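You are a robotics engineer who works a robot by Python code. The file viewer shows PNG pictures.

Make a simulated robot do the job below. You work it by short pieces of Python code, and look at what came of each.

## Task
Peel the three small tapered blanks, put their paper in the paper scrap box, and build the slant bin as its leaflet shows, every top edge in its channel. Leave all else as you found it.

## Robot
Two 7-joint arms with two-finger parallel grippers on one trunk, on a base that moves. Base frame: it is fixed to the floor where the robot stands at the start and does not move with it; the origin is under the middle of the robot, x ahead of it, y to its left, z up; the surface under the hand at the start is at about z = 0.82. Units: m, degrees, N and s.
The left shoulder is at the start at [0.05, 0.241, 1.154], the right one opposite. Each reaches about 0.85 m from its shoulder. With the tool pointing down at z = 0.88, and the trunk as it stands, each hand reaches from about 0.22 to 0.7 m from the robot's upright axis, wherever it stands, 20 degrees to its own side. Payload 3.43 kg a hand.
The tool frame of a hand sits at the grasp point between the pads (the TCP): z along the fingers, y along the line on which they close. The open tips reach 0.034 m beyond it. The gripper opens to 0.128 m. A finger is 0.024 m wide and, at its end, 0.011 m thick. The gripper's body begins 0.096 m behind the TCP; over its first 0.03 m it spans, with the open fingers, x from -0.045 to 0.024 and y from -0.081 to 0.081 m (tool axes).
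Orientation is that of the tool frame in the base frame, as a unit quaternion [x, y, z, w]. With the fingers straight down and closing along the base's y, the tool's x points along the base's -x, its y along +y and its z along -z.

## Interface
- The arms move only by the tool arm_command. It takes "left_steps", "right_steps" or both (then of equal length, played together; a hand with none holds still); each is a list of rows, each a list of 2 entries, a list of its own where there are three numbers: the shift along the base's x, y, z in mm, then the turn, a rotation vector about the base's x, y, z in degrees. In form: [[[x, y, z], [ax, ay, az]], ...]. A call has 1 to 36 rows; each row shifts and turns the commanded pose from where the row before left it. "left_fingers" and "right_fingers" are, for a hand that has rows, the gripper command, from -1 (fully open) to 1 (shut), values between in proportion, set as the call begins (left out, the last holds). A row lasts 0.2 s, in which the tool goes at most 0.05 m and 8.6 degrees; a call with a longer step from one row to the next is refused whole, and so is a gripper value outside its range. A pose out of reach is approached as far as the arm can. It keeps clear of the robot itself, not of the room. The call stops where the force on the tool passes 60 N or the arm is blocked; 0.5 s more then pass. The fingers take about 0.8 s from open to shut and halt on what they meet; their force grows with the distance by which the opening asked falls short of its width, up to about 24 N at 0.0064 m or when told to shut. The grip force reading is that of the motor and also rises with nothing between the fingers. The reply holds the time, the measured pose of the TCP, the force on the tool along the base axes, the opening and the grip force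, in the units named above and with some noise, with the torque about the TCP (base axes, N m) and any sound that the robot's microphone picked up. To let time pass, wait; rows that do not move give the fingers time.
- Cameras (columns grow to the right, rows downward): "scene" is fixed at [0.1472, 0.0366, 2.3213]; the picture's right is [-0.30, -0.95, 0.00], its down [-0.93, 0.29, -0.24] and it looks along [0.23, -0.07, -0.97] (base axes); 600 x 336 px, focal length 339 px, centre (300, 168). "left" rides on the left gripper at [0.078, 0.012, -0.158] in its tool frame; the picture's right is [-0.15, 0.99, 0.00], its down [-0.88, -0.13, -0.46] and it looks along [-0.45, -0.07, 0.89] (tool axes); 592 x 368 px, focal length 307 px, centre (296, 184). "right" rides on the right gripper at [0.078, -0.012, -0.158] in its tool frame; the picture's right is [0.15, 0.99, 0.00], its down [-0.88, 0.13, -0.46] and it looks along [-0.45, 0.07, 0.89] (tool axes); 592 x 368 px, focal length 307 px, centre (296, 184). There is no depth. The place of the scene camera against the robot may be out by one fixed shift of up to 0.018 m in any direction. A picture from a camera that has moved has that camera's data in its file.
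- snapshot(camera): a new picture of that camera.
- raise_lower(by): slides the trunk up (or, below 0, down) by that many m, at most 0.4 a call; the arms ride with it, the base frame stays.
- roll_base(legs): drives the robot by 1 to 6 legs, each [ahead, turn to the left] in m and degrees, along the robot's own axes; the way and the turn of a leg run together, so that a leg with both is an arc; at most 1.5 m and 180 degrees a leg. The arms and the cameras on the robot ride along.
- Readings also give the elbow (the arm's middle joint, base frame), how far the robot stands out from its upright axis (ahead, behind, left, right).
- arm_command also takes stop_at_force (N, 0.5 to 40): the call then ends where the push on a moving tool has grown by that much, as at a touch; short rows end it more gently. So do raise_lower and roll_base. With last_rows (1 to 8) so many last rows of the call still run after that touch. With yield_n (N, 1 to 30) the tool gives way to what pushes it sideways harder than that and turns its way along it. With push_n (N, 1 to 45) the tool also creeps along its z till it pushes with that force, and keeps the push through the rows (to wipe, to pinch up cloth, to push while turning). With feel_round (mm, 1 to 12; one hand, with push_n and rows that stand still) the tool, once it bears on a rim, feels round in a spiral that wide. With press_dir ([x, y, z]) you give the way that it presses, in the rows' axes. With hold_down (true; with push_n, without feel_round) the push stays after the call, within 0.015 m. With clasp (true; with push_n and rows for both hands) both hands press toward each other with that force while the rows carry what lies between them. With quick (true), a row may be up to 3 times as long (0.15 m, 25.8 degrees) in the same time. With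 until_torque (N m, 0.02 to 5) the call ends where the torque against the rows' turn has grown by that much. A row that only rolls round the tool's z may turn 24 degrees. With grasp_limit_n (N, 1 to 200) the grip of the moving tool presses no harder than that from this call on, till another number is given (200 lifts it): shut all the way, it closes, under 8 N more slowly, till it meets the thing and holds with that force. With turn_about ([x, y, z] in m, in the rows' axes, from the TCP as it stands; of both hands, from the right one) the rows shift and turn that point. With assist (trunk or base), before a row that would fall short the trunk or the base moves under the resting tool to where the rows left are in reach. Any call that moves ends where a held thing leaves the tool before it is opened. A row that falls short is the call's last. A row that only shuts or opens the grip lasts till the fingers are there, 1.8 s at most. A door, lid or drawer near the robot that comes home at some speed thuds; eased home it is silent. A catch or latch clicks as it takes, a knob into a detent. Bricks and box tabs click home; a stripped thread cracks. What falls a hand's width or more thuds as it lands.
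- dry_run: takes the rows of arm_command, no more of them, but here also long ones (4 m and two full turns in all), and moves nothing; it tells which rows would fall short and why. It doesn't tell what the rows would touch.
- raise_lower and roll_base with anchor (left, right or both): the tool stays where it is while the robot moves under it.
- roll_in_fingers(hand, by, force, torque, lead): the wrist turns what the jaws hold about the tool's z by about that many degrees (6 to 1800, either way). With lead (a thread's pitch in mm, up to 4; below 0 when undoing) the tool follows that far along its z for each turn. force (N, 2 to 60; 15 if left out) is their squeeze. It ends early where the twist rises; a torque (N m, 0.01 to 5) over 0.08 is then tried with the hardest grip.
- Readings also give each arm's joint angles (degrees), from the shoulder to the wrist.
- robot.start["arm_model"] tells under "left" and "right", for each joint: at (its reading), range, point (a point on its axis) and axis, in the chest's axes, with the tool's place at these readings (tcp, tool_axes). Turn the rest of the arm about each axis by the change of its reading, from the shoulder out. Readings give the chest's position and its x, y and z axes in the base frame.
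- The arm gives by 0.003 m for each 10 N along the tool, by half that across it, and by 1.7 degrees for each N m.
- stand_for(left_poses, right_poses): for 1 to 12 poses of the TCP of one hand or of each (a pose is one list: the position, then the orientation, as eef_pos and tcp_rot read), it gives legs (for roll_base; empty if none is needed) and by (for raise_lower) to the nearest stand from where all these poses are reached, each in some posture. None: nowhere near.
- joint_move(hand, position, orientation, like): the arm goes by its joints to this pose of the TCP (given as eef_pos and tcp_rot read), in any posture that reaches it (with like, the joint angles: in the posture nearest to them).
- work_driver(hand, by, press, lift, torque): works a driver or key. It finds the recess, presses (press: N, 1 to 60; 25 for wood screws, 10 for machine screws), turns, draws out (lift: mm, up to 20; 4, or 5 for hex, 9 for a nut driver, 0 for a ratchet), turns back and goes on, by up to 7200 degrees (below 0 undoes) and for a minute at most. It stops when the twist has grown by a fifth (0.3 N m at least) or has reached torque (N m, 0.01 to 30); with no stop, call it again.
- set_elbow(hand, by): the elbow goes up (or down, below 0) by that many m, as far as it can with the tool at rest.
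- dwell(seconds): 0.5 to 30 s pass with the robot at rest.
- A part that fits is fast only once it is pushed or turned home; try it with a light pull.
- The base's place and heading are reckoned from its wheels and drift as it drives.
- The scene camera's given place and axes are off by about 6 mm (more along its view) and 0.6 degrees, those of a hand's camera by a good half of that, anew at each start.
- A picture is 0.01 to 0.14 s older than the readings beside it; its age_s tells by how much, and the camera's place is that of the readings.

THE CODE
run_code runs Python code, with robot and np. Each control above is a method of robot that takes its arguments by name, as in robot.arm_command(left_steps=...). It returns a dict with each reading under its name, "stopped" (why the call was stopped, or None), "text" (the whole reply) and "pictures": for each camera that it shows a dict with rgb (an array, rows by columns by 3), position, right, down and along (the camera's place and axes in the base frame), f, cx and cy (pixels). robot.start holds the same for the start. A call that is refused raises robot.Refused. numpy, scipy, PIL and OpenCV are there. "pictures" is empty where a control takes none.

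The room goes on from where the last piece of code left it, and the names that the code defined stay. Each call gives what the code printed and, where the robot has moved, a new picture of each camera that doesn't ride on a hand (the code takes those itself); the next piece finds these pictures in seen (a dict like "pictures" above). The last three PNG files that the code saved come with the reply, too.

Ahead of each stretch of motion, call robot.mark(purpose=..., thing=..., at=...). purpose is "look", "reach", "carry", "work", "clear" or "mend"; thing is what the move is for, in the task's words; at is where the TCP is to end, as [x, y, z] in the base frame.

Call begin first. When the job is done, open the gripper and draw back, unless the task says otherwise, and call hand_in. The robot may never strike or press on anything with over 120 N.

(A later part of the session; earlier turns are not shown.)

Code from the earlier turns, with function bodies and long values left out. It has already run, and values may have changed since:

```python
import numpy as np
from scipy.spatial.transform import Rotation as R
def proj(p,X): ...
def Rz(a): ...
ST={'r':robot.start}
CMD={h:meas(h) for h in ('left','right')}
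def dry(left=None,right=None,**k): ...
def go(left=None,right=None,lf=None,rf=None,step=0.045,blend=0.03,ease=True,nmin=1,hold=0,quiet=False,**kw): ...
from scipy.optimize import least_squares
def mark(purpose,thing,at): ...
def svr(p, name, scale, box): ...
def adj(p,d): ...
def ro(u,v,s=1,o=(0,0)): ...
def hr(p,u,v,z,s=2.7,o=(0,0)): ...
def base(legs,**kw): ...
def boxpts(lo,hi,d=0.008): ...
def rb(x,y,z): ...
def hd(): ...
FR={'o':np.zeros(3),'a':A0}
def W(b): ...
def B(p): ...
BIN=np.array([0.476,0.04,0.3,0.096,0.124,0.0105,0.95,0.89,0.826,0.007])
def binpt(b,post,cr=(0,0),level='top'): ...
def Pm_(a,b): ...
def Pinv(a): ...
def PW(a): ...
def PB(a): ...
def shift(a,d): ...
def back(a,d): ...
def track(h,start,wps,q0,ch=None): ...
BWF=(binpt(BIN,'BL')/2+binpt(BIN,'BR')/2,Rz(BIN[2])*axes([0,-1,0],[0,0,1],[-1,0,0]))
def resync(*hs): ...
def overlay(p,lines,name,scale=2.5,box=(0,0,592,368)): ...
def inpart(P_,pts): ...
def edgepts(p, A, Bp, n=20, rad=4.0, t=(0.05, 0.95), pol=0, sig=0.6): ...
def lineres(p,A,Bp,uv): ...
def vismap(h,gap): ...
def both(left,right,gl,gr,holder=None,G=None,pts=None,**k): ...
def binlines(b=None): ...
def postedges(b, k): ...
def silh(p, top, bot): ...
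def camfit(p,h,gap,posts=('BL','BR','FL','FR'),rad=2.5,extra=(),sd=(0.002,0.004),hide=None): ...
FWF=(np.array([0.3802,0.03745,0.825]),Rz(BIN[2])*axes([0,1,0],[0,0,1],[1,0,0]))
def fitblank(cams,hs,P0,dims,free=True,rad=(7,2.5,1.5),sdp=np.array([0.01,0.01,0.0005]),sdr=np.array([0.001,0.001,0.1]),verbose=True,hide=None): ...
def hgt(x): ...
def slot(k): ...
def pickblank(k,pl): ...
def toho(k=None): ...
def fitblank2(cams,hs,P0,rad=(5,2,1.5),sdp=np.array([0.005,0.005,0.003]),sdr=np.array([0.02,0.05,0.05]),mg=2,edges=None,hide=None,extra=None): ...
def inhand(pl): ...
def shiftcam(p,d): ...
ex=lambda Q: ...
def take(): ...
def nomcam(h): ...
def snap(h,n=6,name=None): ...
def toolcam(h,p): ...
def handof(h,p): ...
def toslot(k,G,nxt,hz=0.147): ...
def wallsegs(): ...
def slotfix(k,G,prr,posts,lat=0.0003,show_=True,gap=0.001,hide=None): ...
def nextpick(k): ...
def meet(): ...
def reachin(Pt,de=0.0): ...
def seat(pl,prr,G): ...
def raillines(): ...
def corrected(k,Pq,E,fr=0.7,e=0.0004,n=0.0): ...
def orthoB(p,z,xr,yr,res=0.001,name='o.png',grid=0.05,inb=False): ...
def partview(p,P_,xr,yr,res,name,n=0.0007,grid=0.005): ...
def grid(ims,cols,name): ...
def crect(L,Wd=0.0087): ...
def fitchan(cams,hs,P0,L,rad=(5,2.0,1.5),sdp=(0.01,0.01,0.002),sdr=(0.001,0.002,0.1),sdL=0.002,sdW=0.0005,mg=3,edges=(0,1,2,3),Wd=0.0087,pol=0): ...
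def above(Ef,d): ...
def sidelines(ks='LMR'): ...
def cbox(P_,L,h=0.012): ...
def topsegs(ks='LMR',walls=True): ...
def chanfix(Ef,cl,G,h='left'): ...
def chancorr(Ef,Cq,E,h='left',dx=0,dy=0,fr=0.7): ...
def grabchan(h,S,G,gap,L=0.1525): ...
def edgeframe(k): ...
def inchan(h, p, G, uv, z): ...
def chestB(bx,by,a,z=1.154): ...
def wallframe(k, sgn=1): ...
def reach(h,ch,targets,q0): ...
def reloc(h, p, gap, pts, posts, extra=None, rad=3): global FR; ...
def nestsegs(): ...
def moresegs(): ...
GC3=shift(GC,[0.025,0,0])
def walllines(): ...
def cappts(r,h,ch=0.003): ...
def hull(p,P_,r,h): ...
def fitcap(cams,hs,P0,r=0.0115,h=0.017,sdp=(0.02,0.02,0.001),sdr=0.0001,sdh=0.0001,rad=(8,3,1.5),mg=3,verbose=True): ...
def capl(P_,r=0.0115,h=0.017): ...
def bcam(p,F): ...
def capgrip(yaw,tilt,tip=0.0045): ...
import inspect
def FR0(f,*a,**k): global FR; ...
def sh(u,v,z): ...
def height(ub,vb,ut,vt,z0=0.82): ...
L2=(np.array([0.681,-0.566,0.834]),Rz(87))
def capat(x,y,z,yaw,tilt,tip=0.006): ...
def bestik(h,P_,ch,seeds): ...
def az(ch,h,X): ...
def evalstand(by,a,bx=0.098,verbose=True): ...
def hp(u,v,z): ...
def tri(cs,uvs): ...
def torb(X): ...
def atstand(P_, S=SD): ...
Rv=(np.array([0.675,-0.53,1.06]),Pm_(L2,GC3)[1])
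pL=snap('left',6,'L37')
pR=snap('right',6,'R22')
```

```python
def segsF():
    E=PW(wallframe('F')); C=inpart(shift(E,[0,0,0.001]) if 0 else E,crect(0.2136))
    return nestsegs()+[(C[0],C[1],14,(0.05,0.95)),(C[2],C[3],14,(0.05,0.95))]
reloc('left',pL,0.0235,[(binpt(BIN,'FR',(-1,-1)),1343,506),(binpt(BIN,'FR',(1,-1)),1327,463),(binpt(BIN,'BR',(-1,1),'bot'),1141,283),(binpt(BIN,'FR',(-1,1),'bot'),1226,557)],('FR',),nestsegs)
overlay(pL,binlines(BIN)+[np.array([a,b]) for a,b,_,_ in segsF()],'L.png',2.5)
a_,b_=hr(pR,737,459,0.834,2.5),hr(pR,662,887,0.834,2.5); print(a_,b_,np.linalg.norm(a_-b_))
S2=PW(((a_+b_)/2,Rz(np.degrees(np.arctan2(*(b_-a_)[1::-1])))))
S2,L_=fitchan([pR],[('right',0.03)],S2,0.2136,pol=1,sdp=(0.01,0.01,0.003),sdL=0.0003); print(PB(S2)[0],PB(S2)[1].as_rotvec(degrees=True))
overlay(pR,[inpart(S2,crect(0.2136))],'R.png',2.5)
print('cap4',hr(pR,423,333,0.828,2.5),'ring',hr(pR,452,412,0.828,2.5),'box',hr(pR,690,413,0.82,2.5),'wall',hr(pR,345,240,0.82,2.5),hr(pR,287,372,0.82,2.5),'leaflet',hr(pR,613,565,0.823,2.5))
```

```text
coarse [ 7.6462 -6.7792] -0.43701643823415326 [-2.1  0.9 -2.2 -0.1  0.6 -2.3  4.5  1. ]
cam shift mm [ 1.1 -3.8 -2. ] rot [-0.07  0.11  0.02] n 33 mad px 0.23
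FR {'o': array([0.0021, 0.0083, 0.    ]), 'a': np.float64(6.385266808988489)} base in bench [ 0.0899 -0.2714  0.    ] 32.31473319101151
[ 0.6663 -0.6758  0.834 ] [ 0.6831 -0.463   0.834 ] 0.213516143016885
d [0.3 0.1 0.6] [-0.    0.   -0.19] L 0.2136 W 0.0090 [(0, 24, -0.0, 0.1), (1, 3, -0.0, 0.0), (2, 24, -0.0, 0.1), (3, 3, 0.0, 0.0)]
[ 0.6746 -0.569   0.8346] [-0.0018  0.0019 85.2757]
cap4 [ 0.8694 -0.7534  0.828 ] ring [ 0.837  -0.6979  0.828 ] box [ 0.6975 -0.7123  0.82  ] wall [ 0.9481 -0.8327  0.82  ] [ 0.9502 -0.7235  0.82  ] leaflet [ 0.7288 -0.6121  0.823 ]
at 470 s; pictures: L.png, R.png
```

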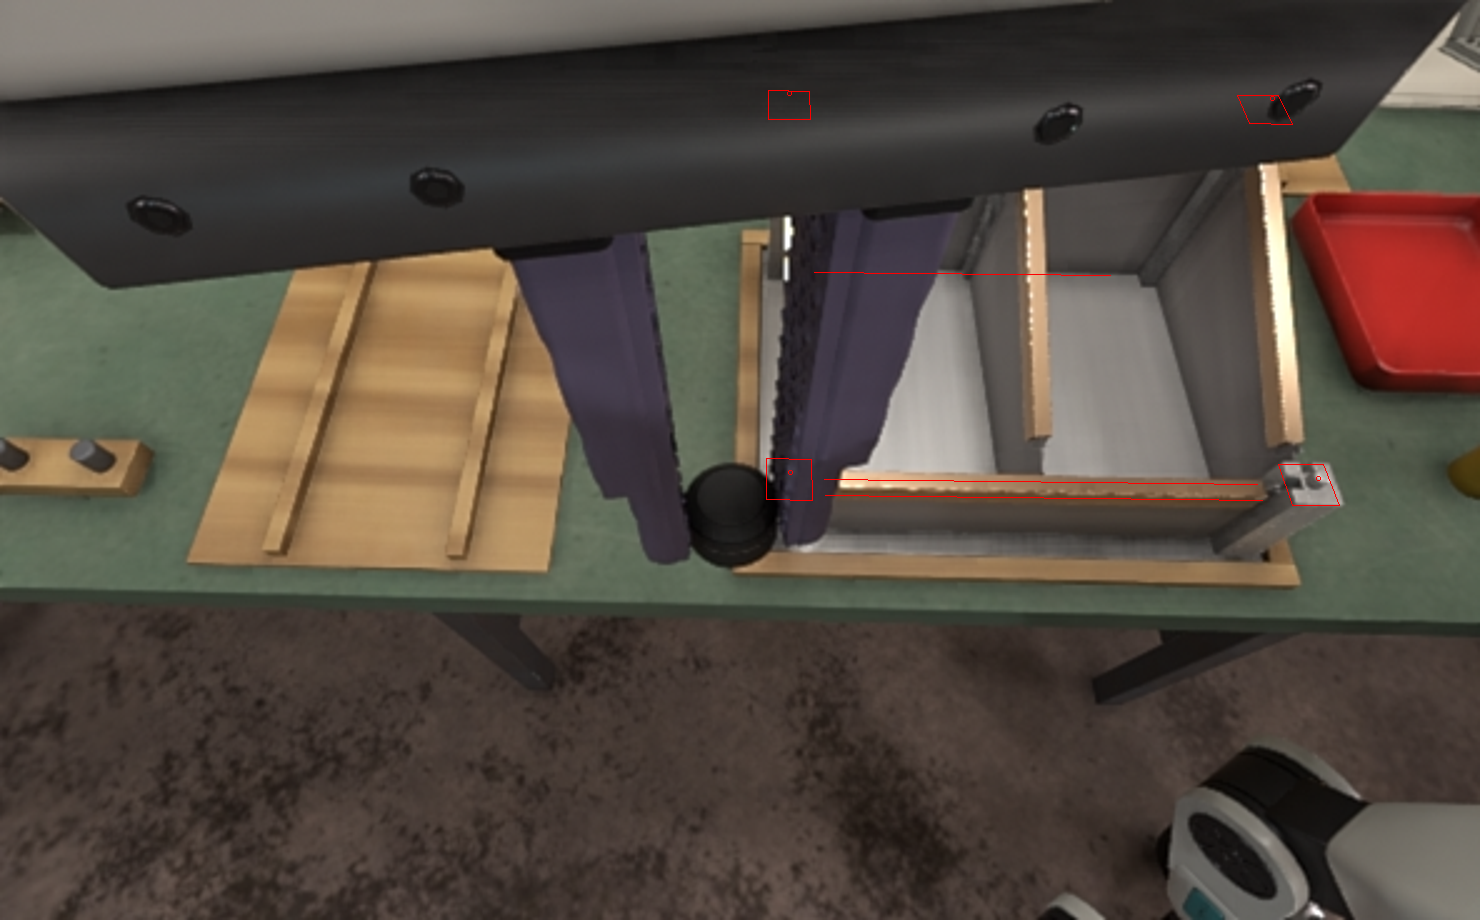

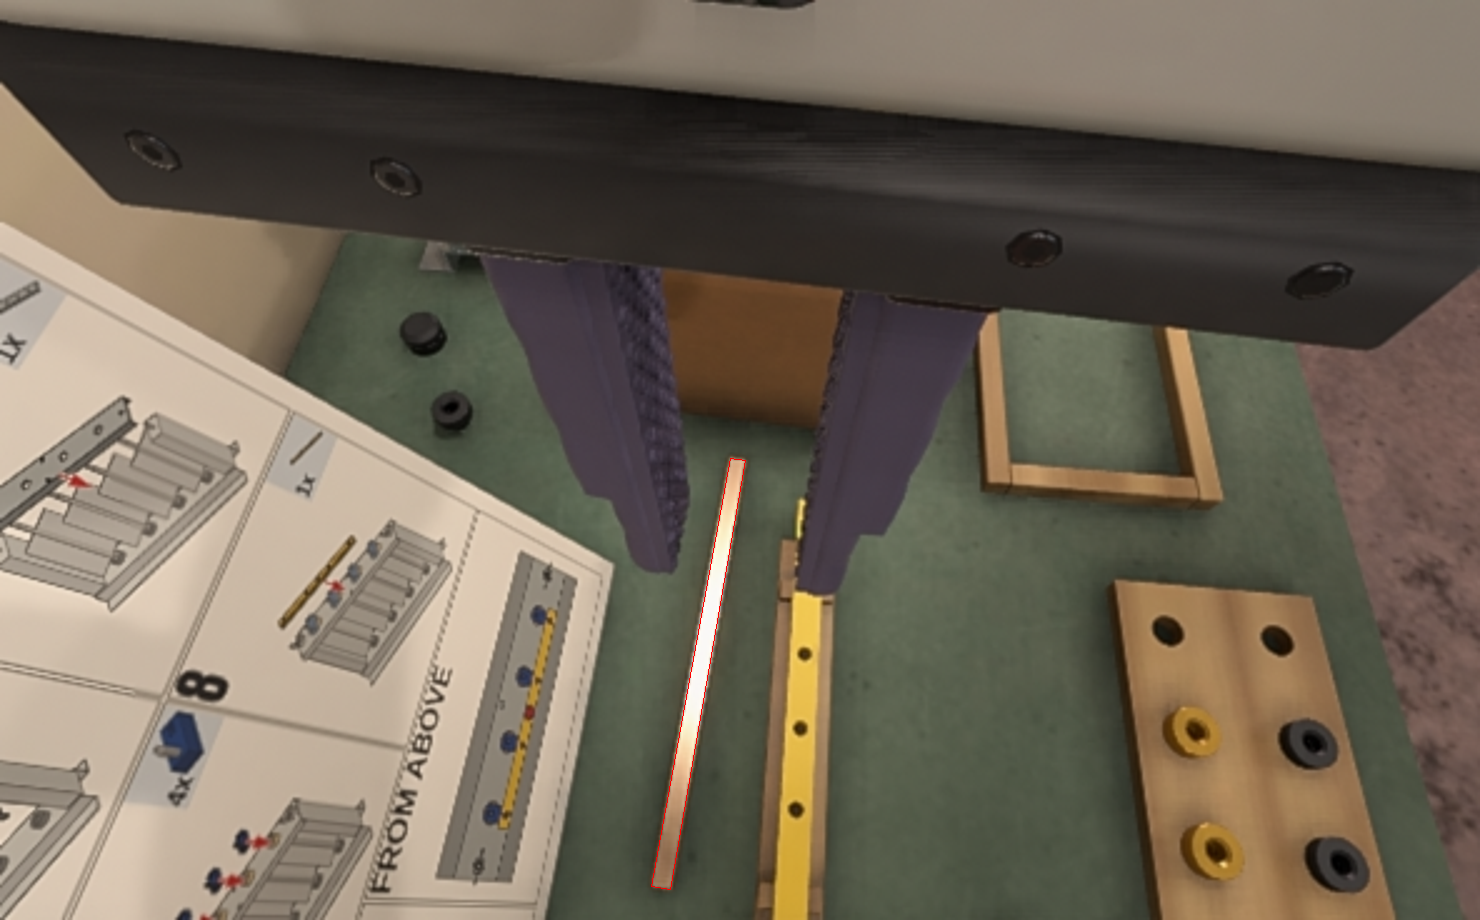

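```python
g=Pm_(S2,GC3); EB=wallframe('B')
hv=PW(Pm_(above(EB,0.032),GC3)); dn=PW(Pm_(above(EB,-0.005),GC3))
w=[back(g,0.04),g,back(g,0.08),(W([0.60,-0.25,1.03]),hv[1]),shift(hv,[0,0,0.02]),hv,dn]
dry(right=w,step=0.06)
both(None,w,0.024,0.03)
track('right',CMD['right'],w,ST['r']['right_joint angles'])
```

```text
17 every row is in reach
22 hands [0.623, 0.624, 0.625, 0.629, 0.632, 0.624, 0.588, 0.546, 0.504, 0.463, 0.422, 0.381, 0.341, 0.304, 0.27, 0.239, 0.213, 0.191, 0.161, 0.142, 0.148, 0.155]
left {} right {'postBR': 0.032, 'bench': 0.03, 'backwall': 0.013, 'sideM': 0.007, 'lf0': 0.031, 'ybar': 0.005}
right err 0.0000 margin 3 [112.  94. -90.  99. -88. 112. -47.] end [  97.  -10. -100.   33.  -77.   90.  -15.] elbow [ 0.47 -0.22  1.2 ]
at 470 s; pictures: scene
```

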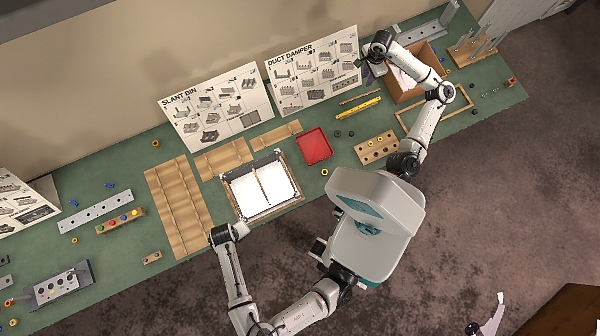

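```python
resync('right')
mark('reach','long channel',g[0])
r=go(right=[back(g,0.04)])
pR2=snap('right',6,'R23')
S2b,L_=fitchan([pR2],[('right',0.03)],S2,0.2136,pol=1,sdp=(0.01,0.01,0.002),sdL=0.0003); print(PB(S2b)[0],PB(S2b)[1].as_rotvec(degrees=True))
overlay(pR2,[inpart(S2b,crect(0.2136))],'R.png',2.5)
```

```text
right cmd-meas mm [0. 0. 0.] deg [0. 0. 0.]
t 472.2 stopped: None
right [0.7358, -0.4558, 0.9003] [0.697, 0.717, -0.001, 0.001] F [0.1, -0.1, 0.7] T [0.0, -0.01, 0.02] gap 0.0303 gf 0.0 q [98.5, 93.4, -102.9, 98.5, -91.2, 85.7, -47.6]
right joints allow a turn about the tool's z of: [220.0, -120.0]
d [-1.2 -0.2  0. ] [-0.   -0.   -0.01] L 0.2136 W 0.0087 [(0, 21, 0.0, 0.1), (1, 3, -0.1, 0.1), (2, 21, -0.0, 0.1)]
[ 0.6747 -0.5703  0.8346] [-0.0003  0.0003 85.2705]
at 472 s; pictures: scene, R.png
```

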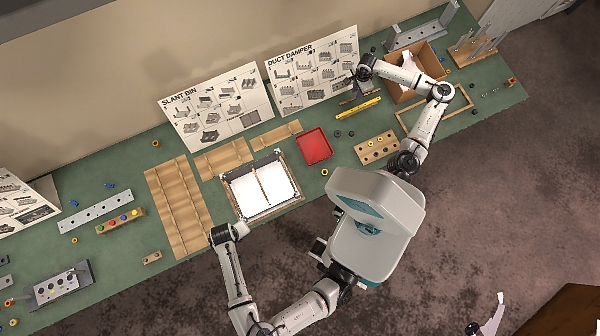

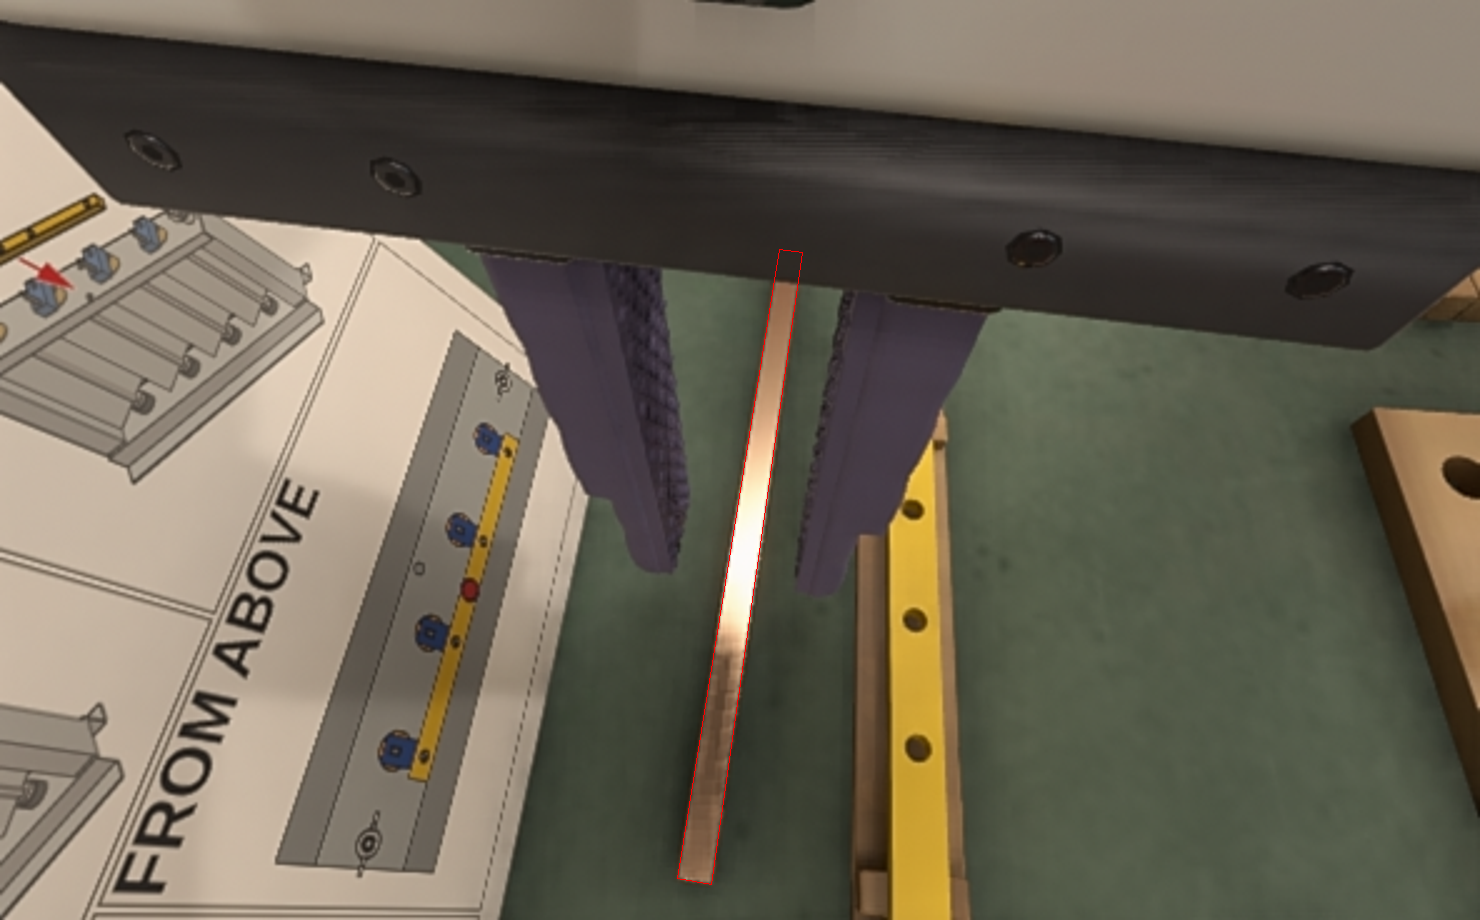

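```python
Gm=grabchan('right',S2b,GC3,0.03,0.2136)
if Gm is not None:
    p2=snap('right',6); gp=ST['r']['right_finger_gap']
    Ci,L_=fitchan([toolcam('right',p2)],[('right',gp)],Pinv(Gm),0.2136,pol=1,rad=(3,1.5),sdp=(0.003,0.003,0.0007),sdL=0.0002,sdr=(0.001,0.003,0.02))
    overlay(toolcam('right',p2),[inpart(Ci,crect(0.2136))],'R.png',2.5); print(Pinv(Ci)[0],Gm[0])
```

```text
right cmd-meas mm [-0.7 -1.4 -0.2] deg [0.16 0.   0.04]
t 474.2 stopped: None
right [0.7357, -0.4582, 0.8604] [0.697, 0.717, 0.002, -0.002] F [-0.5, 0.1, -0.6] T [-0.02, 0.01, 0.01] gap 0.0303 gf 0.0 q [94.1, 93.0, -106.0, 97.5, -91.7, 77.8, -48.1]
right joints allow a turn about the tool's z of: [220.0, -120.0]
d [ 1.2 -0.4  0. ] [ 0.   -0.02  0.14] L 0.2136 W 0.0087 [(0, 17, -0.0, 0.1), (1, 3, 0.0, 0.0), (2, 17, -0.0, 0.3)]
offset in fingers [ 1.2148 -0.4333  0.0206]
t 475.0 stopped: None
right [0.7357, -0.4582, 0.8604] [0.697, 0.717, 0.002, -0.002] F [0.3, 0.1, 0.3] T [0.01, 0.01, 0.07] gap 0.0087 gf 24.1 q [94.0, 93.0, -106.0, 97.5, -91.7, 77.8, -48.1]
right joints allow a turn about the tool's z of: [220.0, -120.0]
d [0.  0.4 0. ] [-0.    0.    0.09] L 0.2136 W 0.0087 [(0, 10, 0.0, 0.1), (1, 3, 0.0, 0.1), (2, 7, -0.1, 0.2)]
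[ 0.0238 -0.0004  0.0255] [ 0.0238 -0.      0.0255]
at 475 s; pictures: scene, L.png, R.png
```

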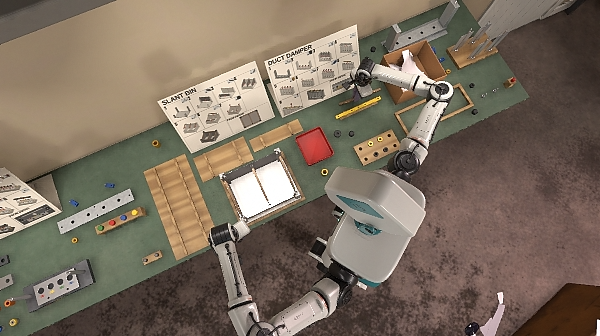

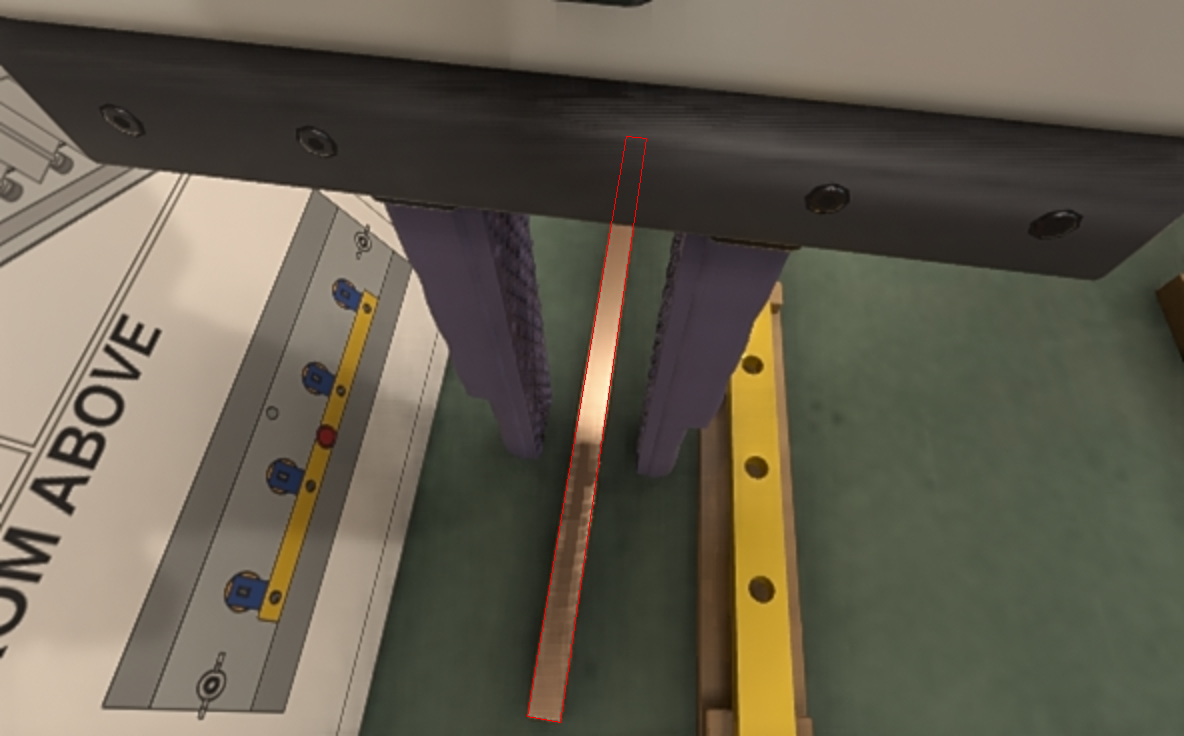

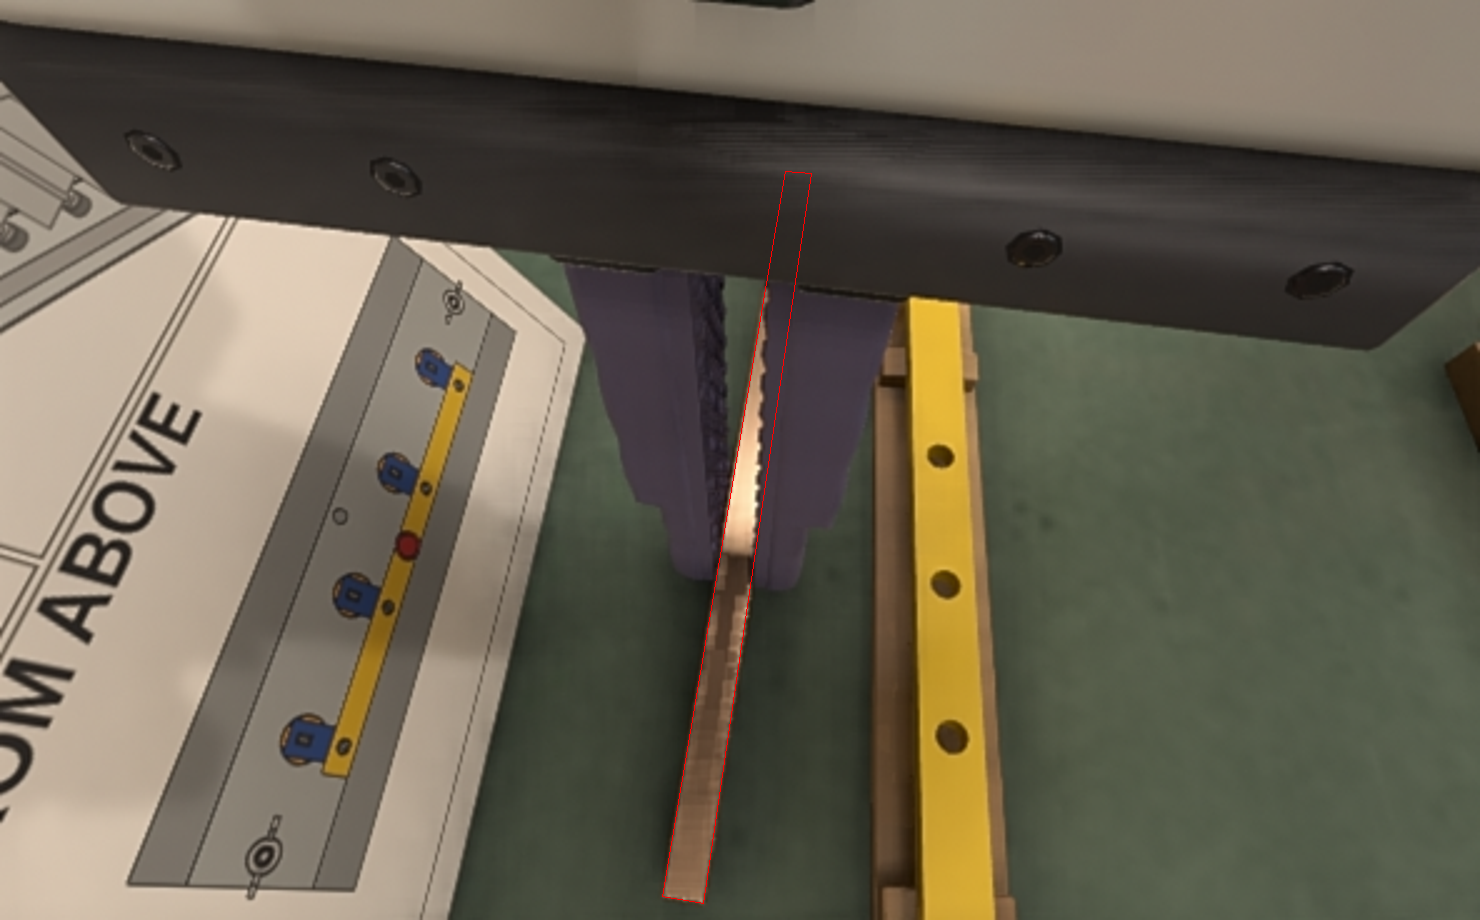

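```python
Gm=Pinv(Ci); EB=wallframe('B')
hv=PW(Pm_(above(EB,0.032),Gm))
w=[back(CMD['right'],0.06),(W([0.62,-0.33,1.035]),hv[1]),(W([0.575,-0.02,1.04]),hv[1]),hv]
pts=boxpts((-0.1068,-0.0045,-0.012),(0.1068,0.0045,0),0.005)
both(None,w,0.024,0.009,holder='right',G=Gm,pts=pts)
mark('carry','long channel',hv[0])
r=go(right=w)
pR=snap('right',8,'R24'); pL=snap('left',6,'L38')
overlay(pR,binlines(BIN)+[inpart(PW(EB),np.array([[-0.111,0,0],[0.111,0,0]]))],'R.png',2.5)
svr(pL,'L.png',2,(0,0,592,368))
```

```text
18 hands [0.634, 0.623, 0.588, 0.551, 0.514, 0.477, 0.44, 0.403, 0.365, 0.329, 0.294, 0.261, 0.232, 0.208, 0.182, 0.157, 0.146, 0.142]
part-other ['-', '-', '-', '-', '-', '-', '-', '-', '-', '-', '-', '-', '-', '-', '-', '-', '-', '-'] part {'postBL': 0.009, 'postBR': 0.009, 'bench': 0.024, 'backwall': 0.012, 'sideR': 0.02, 'sideM': 0.015, 'sideL': 0.021, 'box': 0.032, 'ybar': 0.018}
left {} right {'bench': 0.027, 'backwall': 0.016, 'sideM': 0.019, 'ybar': 0.015}
t 479.8 stopped: None
right [0.5633, 0.1302, 1.0053] [0.67, 0.742, 0.003, -0.003] F [-0.4, 0.3, -1.1] T [0.03, 0.03, 0.02] gap 0.0087 gf 24.5 q [99.9, -11.0, -92.8, 30.2, -81.0, 95.6, -15.6]
right joints allow a turn about the tool's z of: [190.0, -150.0]
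at 480 s; pictures: scene, R.png, L.png
```

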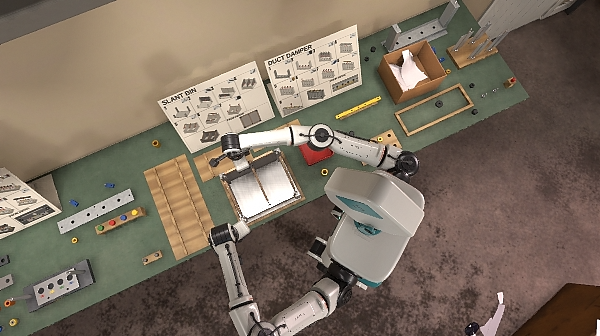

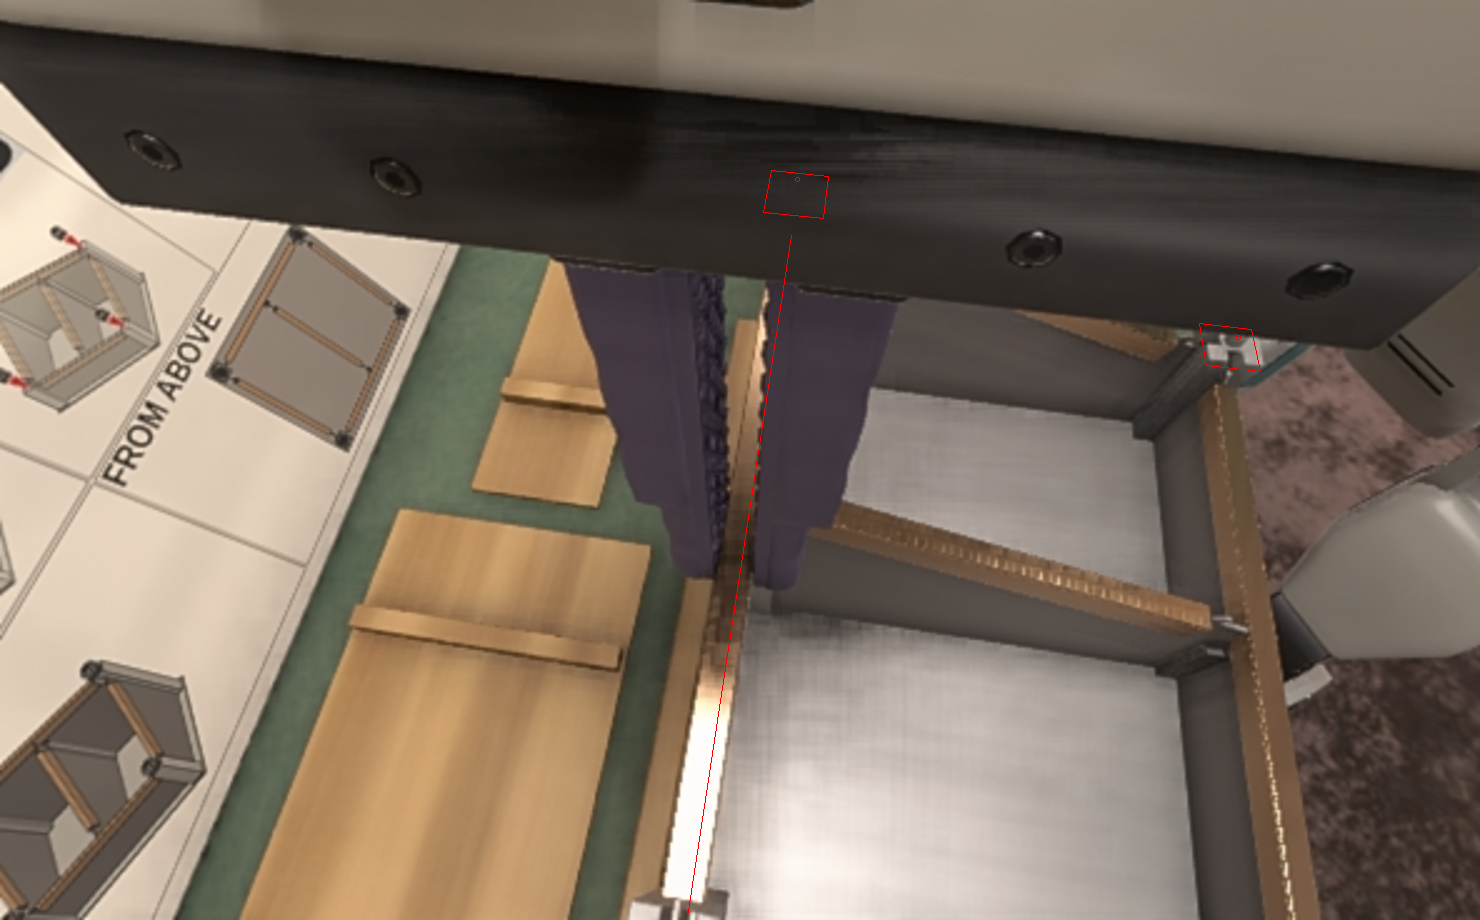

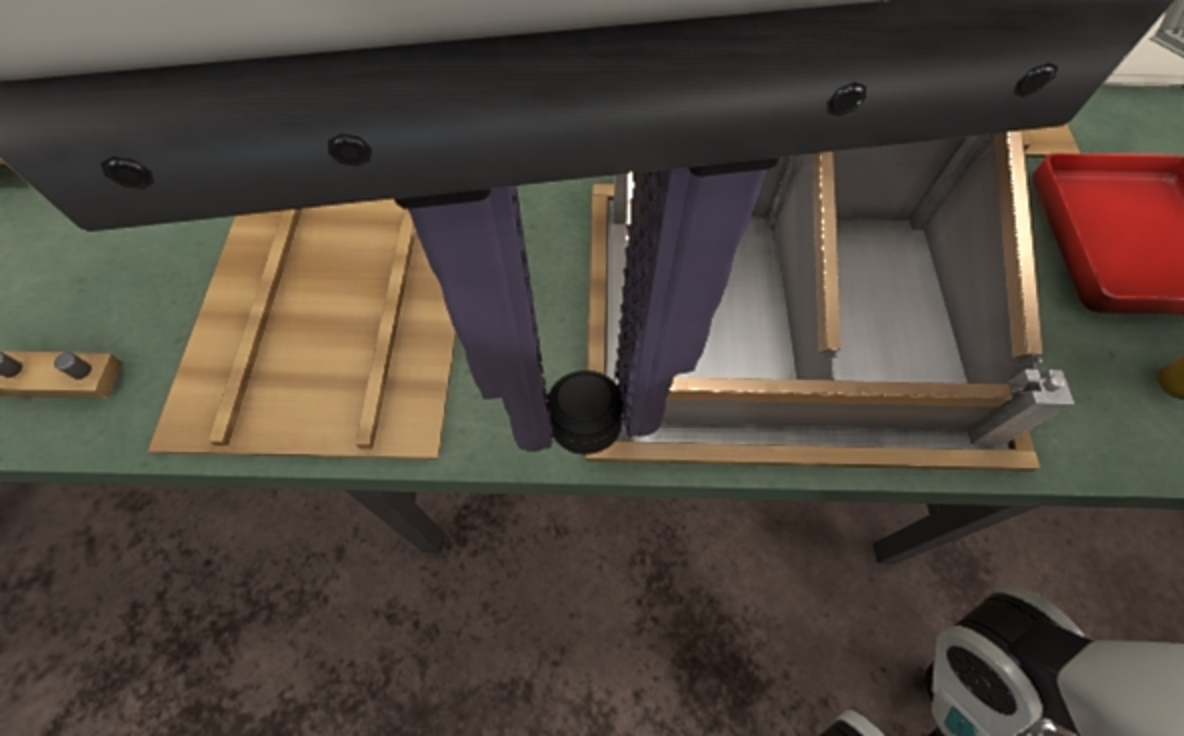

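```python
svr(pR,'R.png',12,(235,325,315,368))
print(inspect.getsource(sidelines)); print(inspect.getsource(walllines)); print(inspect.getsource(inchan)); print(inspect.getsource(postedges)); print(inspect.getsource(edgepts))
print(BWF[0],BWF[1].as_matrix().round(3),FWF[0],FWF[1].as_matrix().round(3))
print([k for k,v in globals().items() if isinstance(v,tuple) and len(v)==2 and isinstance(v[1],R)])
```

```text
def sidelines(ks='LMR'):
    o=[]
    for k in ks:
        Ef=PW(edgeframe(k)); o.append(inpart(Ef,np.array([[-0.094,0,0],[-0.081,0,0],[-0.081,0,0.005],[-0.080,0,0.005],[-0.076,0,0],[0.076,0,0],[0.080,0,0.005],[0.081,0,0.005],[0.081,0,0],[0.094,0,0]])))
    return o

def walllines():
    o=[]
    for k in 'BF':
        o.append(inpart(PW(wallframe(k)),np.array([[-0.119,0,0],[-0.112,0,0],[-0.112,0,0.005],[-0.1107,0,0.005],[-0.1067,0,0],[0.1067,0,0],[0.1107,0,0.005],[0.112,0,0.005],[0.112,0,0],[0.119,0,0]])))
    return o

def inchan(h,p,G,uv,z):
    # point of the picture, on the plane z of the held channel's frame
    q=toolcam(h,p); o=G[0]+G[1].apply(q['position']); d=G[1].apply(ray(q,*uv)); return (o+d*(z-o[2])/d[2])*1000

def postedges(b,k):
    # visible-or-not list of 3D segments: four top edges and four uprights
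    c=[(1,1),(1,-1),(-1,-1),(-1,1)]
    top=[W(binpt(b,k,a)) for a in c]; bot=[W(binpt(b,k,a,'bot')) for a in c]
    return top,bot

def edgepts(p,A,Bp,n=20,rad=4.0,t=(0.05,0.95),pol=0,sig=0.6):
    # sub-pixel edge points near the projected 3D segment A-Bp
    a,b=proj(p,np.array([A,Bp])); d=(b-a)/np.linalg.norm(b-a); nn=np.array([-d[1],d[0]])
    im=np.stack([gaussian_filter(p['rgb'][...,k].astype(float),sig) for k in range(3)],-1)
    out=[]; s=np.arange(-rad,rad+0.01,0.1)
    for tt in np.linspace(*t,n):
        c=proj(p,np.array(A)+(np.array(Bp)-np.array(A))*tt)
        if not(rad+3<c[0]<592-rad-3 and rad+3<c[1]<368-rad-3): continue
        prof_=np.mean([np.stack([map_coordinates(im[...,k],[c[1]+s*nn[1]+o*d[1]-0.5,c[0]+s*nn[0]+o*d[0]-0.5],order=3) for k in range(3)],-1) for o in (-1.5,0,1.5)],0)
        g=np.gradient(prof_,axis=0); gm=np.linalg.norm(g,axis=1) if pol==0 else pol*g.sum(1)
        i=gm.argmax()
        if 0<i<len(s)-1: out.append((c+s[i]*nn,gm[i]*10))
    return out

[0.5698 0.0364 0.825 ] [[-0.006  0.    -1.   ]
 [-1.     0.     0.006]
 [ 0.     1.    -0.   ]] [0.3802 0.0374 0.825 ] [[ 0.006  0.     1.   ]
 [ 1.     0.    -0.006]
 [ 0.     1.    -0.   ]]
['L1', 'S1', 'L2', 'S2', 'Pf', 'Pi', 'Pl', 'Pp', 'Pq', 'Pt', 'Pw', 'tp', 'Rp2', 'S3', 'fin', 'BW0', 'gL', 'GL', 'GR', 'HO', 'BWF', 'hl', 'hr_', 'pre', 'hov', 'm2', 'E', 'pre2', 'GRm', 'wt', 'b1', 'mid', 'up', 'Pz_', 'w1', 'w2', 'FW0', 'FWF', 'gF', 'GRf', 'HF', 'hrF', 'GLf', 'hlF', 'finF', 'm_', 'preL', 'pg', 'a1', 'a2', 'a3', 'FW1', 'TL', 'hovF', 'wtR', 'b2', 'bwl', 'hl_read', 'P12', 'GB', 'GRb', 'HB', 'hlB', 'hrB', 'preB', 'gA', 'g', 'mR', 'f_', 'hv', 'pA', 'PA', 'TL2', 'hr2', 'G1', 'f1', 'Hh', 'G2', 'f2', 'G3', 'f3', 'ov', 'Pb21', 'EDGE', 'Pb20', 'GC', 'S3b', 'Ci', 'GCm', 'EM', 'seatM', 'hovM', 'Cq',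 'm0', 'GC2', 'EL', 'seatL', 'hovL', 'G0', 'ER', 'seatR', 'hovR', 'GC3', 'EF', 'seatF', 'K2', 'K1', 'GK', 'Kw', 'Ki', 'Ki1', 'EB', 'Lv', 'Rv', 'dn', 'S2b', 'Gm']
at 480 s; pictures: R.png
```

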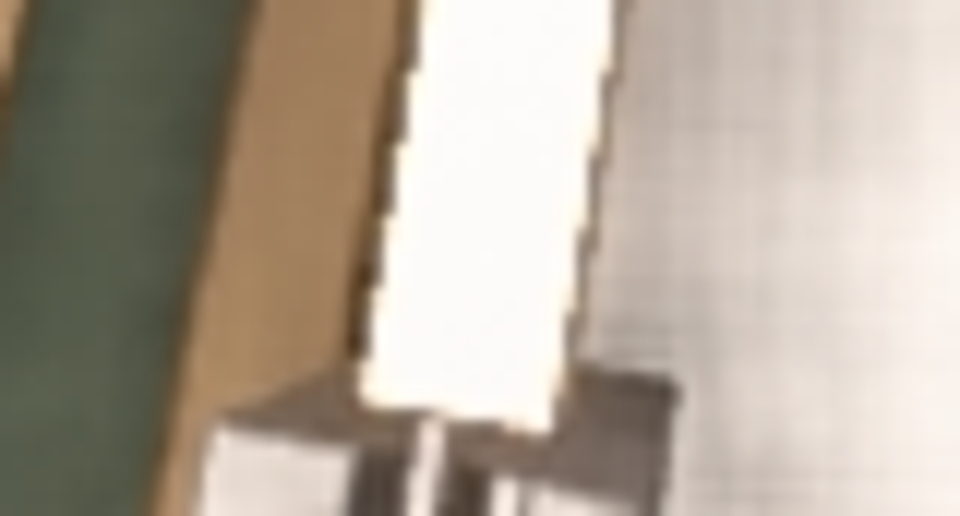

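```python
def bp(x,y,z): return W(np.array([BIN[0],BIN[1],0])+Rz(BIN[2]).apply([x,y,z]))
def ptfit(p,pts,sd=(0.004,0.005)):
    X=np.array([a[0] for a in pts]); uv=np.array([ro(a[1],a[2]) for a in pts])
    s=least_squares(lambda x:np.concatenate([((proj(adj(p,x),X)-uv)/0.6).ravel(),x[:3]/sd[0],x[3:]/sd[1]]),np.zeros(6),x_scale=0.001)
    c=adj(p,s.x); print('pt shift',((c['position']-p['position'])*1000).round(1),np.degrees(s.x[3:]).round(2),(s.fun[:-6]*0.6).round(1)); return c
c0=ptfit(pR,[(W(binpt(BIN,'BL',(1,-1))),252.25,360.7),(W(binpt(BIN,'BL',(-1,-1),'bot')),291.8,356.5),(W(binpt(BIN,'FR',(1,1),'bot')),1134/2.5,436/2.5)])
ex=[(bp(-0.0941,-0.11,0.825),bp(-0.0941,-0.012,0.825),10,(0.05,0.95)),(bp(-0.0941,0.012,0.825),bp(-0.0941,0.11,0.825),10,(0.05,0.95)),
    (bp(-0.08,0.0007,0.825),bp(0.06,0.0007,0.825),12,(0.05,0.95)),(bp(-0.08,-0.124,0.825),bp(0.05,-0.124,0.825),12,(0.05,0.95))]
c1=camfit(c0,'right',0.009,posts=('FR',),rad=2,extra=ex+[(W(binpt(BIN,'BL',(1,-1))),W(binpt(BIN,'BL',(-1,-1))),3,(0.05,0.25))],sd=(0.002,0.004))
Ci2,L_=fitchan([toolcam('right',pR)],[('right',0.0087)],Pinv(Gm),0.2136,pol=0,rad=(1.5,1.5),sdp=(0.001,0.001,0.0002),sdL=0.0002,sdr=(0.001,0.002,0.01))
for c in (pR,c0,c1): Cq,E=chanfix(EB,c,Gm,'right')
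lines=binlines(BIN)+walllines()+sidelines()+[np.array([a,b]) for a,b,_,_ in ex]
overlay(c1,lines,'R.png',2.5); overlay(c1,lines+[inpart(Cq,crect(0.2136))],'L.png',12,(235,325,315,368))
```

```text
pt shift [-2.7  3.5 -2.7] [ 0.16  0.28 -0.41] [-0.1 -0.  -0.2 -0.3  0.4  0.3]
cam shift mm [0.4 0.6 3.2] rot [-0.03  0.07 -0.29] n 43 mad px 0.08
d [-0.1 -0.2 -0. ] [ 0.    0.   -0.05] L 0.2136 W 0.0086 [(0, 9, -0.1, 0.6), (1, 3, -0.0, 0.1), (2, 7, -0.1, 0.3)]
channel in edge frame mm [-1.1  0.5 33.6] rot [-0.07 -0.37 -0.13]
channel in edge frame mm [ 3.3  1.8 30.6] rot [-0.11 -0.54  0.36]
channel in edge frame mm [ 3.8  1.  33.9] rot [-0.05 -0.5   0.65]
at 480 s; pictures: R.png, L.png
```

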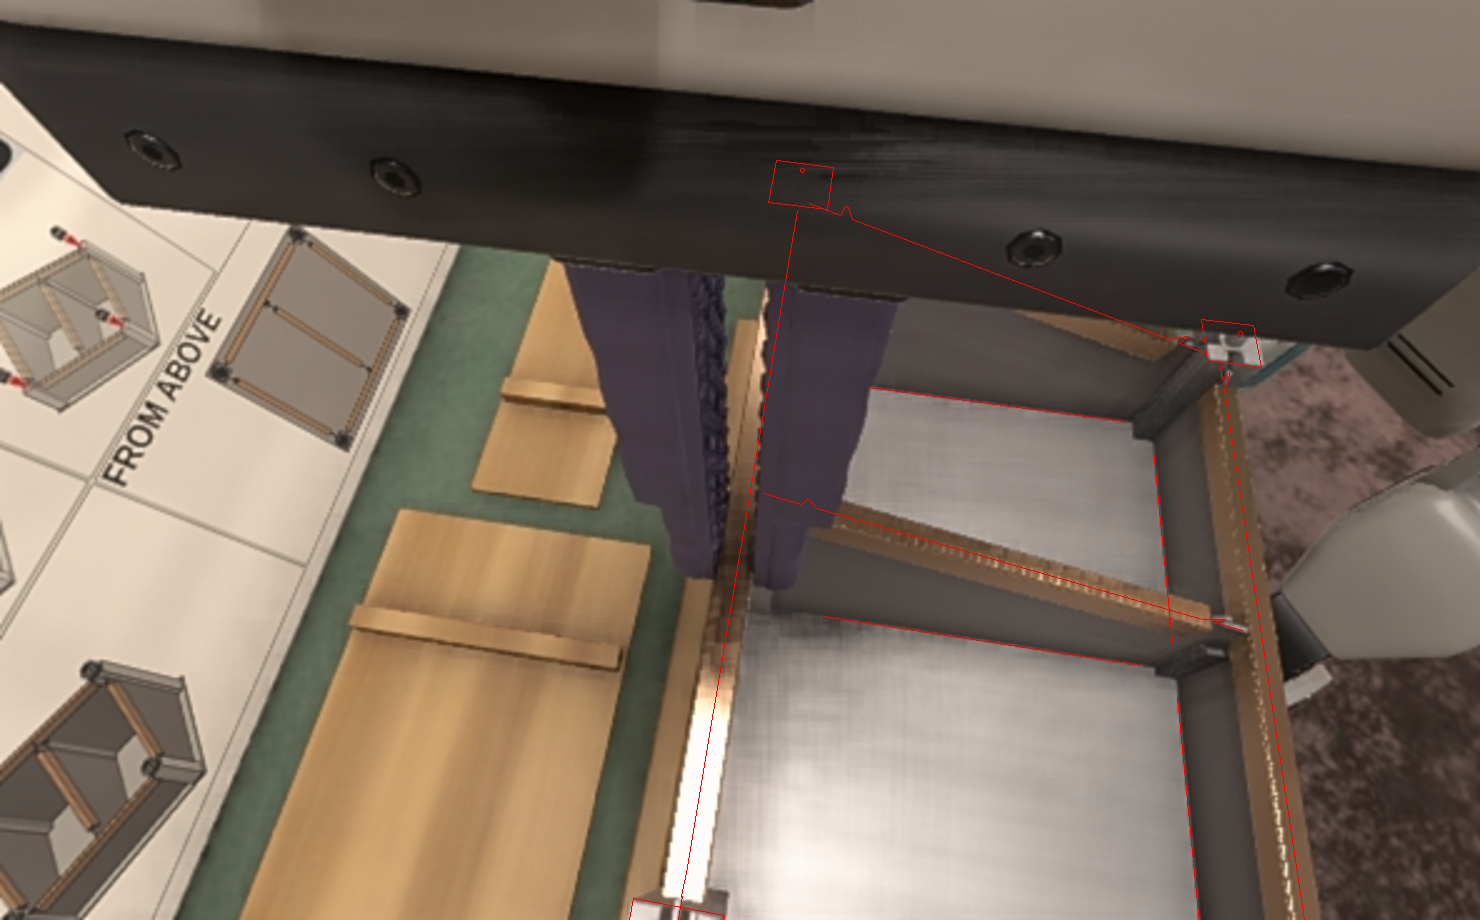

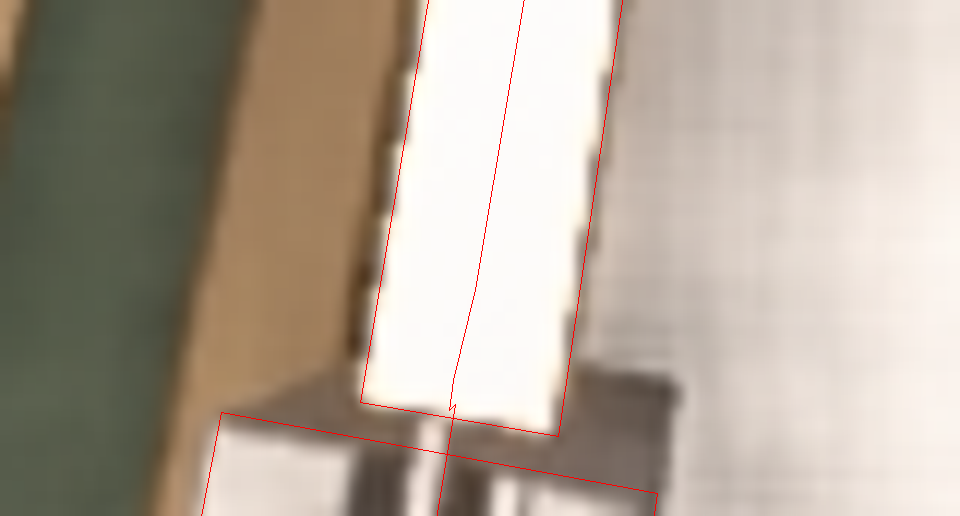

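```python
def jfit(p,c,h,gap,segs,pts,lpts=(),sd=(0.004,0.005),rad=1.8,sp=0.25):
    vm=vismap(h,gap); E=[]
    for A,Bq,n,t in segs:
        e=[a for a,g in edgepts(c,A,Bq,n,rad,t) if g>6 and vm[int(368-a[1]),int(592-a[0])]>7]
        if e: E.append((A,Bq,np.array(e)))
    X=np.array([a[0] for a in pts]); uv=np.array([ro(a[1],a[2]) for a in pts])
    def f(x):
        q=adj(p,x)
        return np.concatenate([lineres(q,A,Bq,e)/0.5/np.sqrt(max(1,len(e)/3)) for A,Bq,e in E]+[((proj(q,X)-uv)/sp).ravel()]+[lineres(q,A,Bq,np.array([ro(u,v)]))/sp for A,Bq,u,v in lpts]+[x[:3]/sd[0],x[3:]/sd[1]])
    s=least_squares(f,np.zeros(6),x_scale=0.001); q=adj(p,s.x)
    print('shift',((q['position']-p['position'])*1000).round(1),np.degrees(s.x[3:]).round(2),[float(np.mean(lineres(q,A,Bq,e)).round(1)) for A,Bq,e in E],(proj(q,X)-uv).round(1).tolist(),[lineres(q,A,Bq,np.array([ro(u,v)])).round(1) for A,Bq,u,v in lpts])
    return q
def postsegs(c,ks):
    o=[]
    for k in ks:
        top,bot=postedges(BIN,k); o+=[(top[i],top[(i+1)%4],4,(0.1,0.9)) for i in range(4)]+[(top[i],bot[i],8,(0.05,0.9)) for i in silh(c,top,bot)]
    return o
z12=lambda u,v:(235+u/12,325+v/12)
wl_=(inpart(PW(EB),np.array([0.1,0,0])),inpart(PW(EB),np.array([0.119,0,0])))
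tl_=(W(binpt(BIN,'BL',(1,-1))),W(binpt(BIN,'BL',(-1,-1))))
c2=jfit(pR,c1,'right',0.009,ex+postsegs(c1,['FR']),[(W(binpt(BIN,'BL',(1,-1))),*z12(209,427)),(W(binpt(BIN,'BL',(-1,-1),'bot')),*z12(682,378))],[(*wl_,*z12(424,480)),(*tl_,*z12(600,497))])
Cq,E=chanfix(EB,c2,Gm,'right')
overlay(c2,lines+[inpart(Cq,crect(0.2136))],'L.png',12,(235,325,315,368))
overlay(c2,lines,'R.png',8,(440,110,540,290))
```

```text
shift [-3.6  2.8  0.8] [ 0.25  0.53 -0.59] [0.1, -0.1, 0.2, -0.1, -0.2] [[0.3, 0.2], [0.1, -0.1]] [array([0.4]), array([-0.1])]
channel in edge frame mm [ 3.1  1.9 33.9] rot [-0.23 -0.65  0.64]
at 480 s; pictures: L.png, R.png
```

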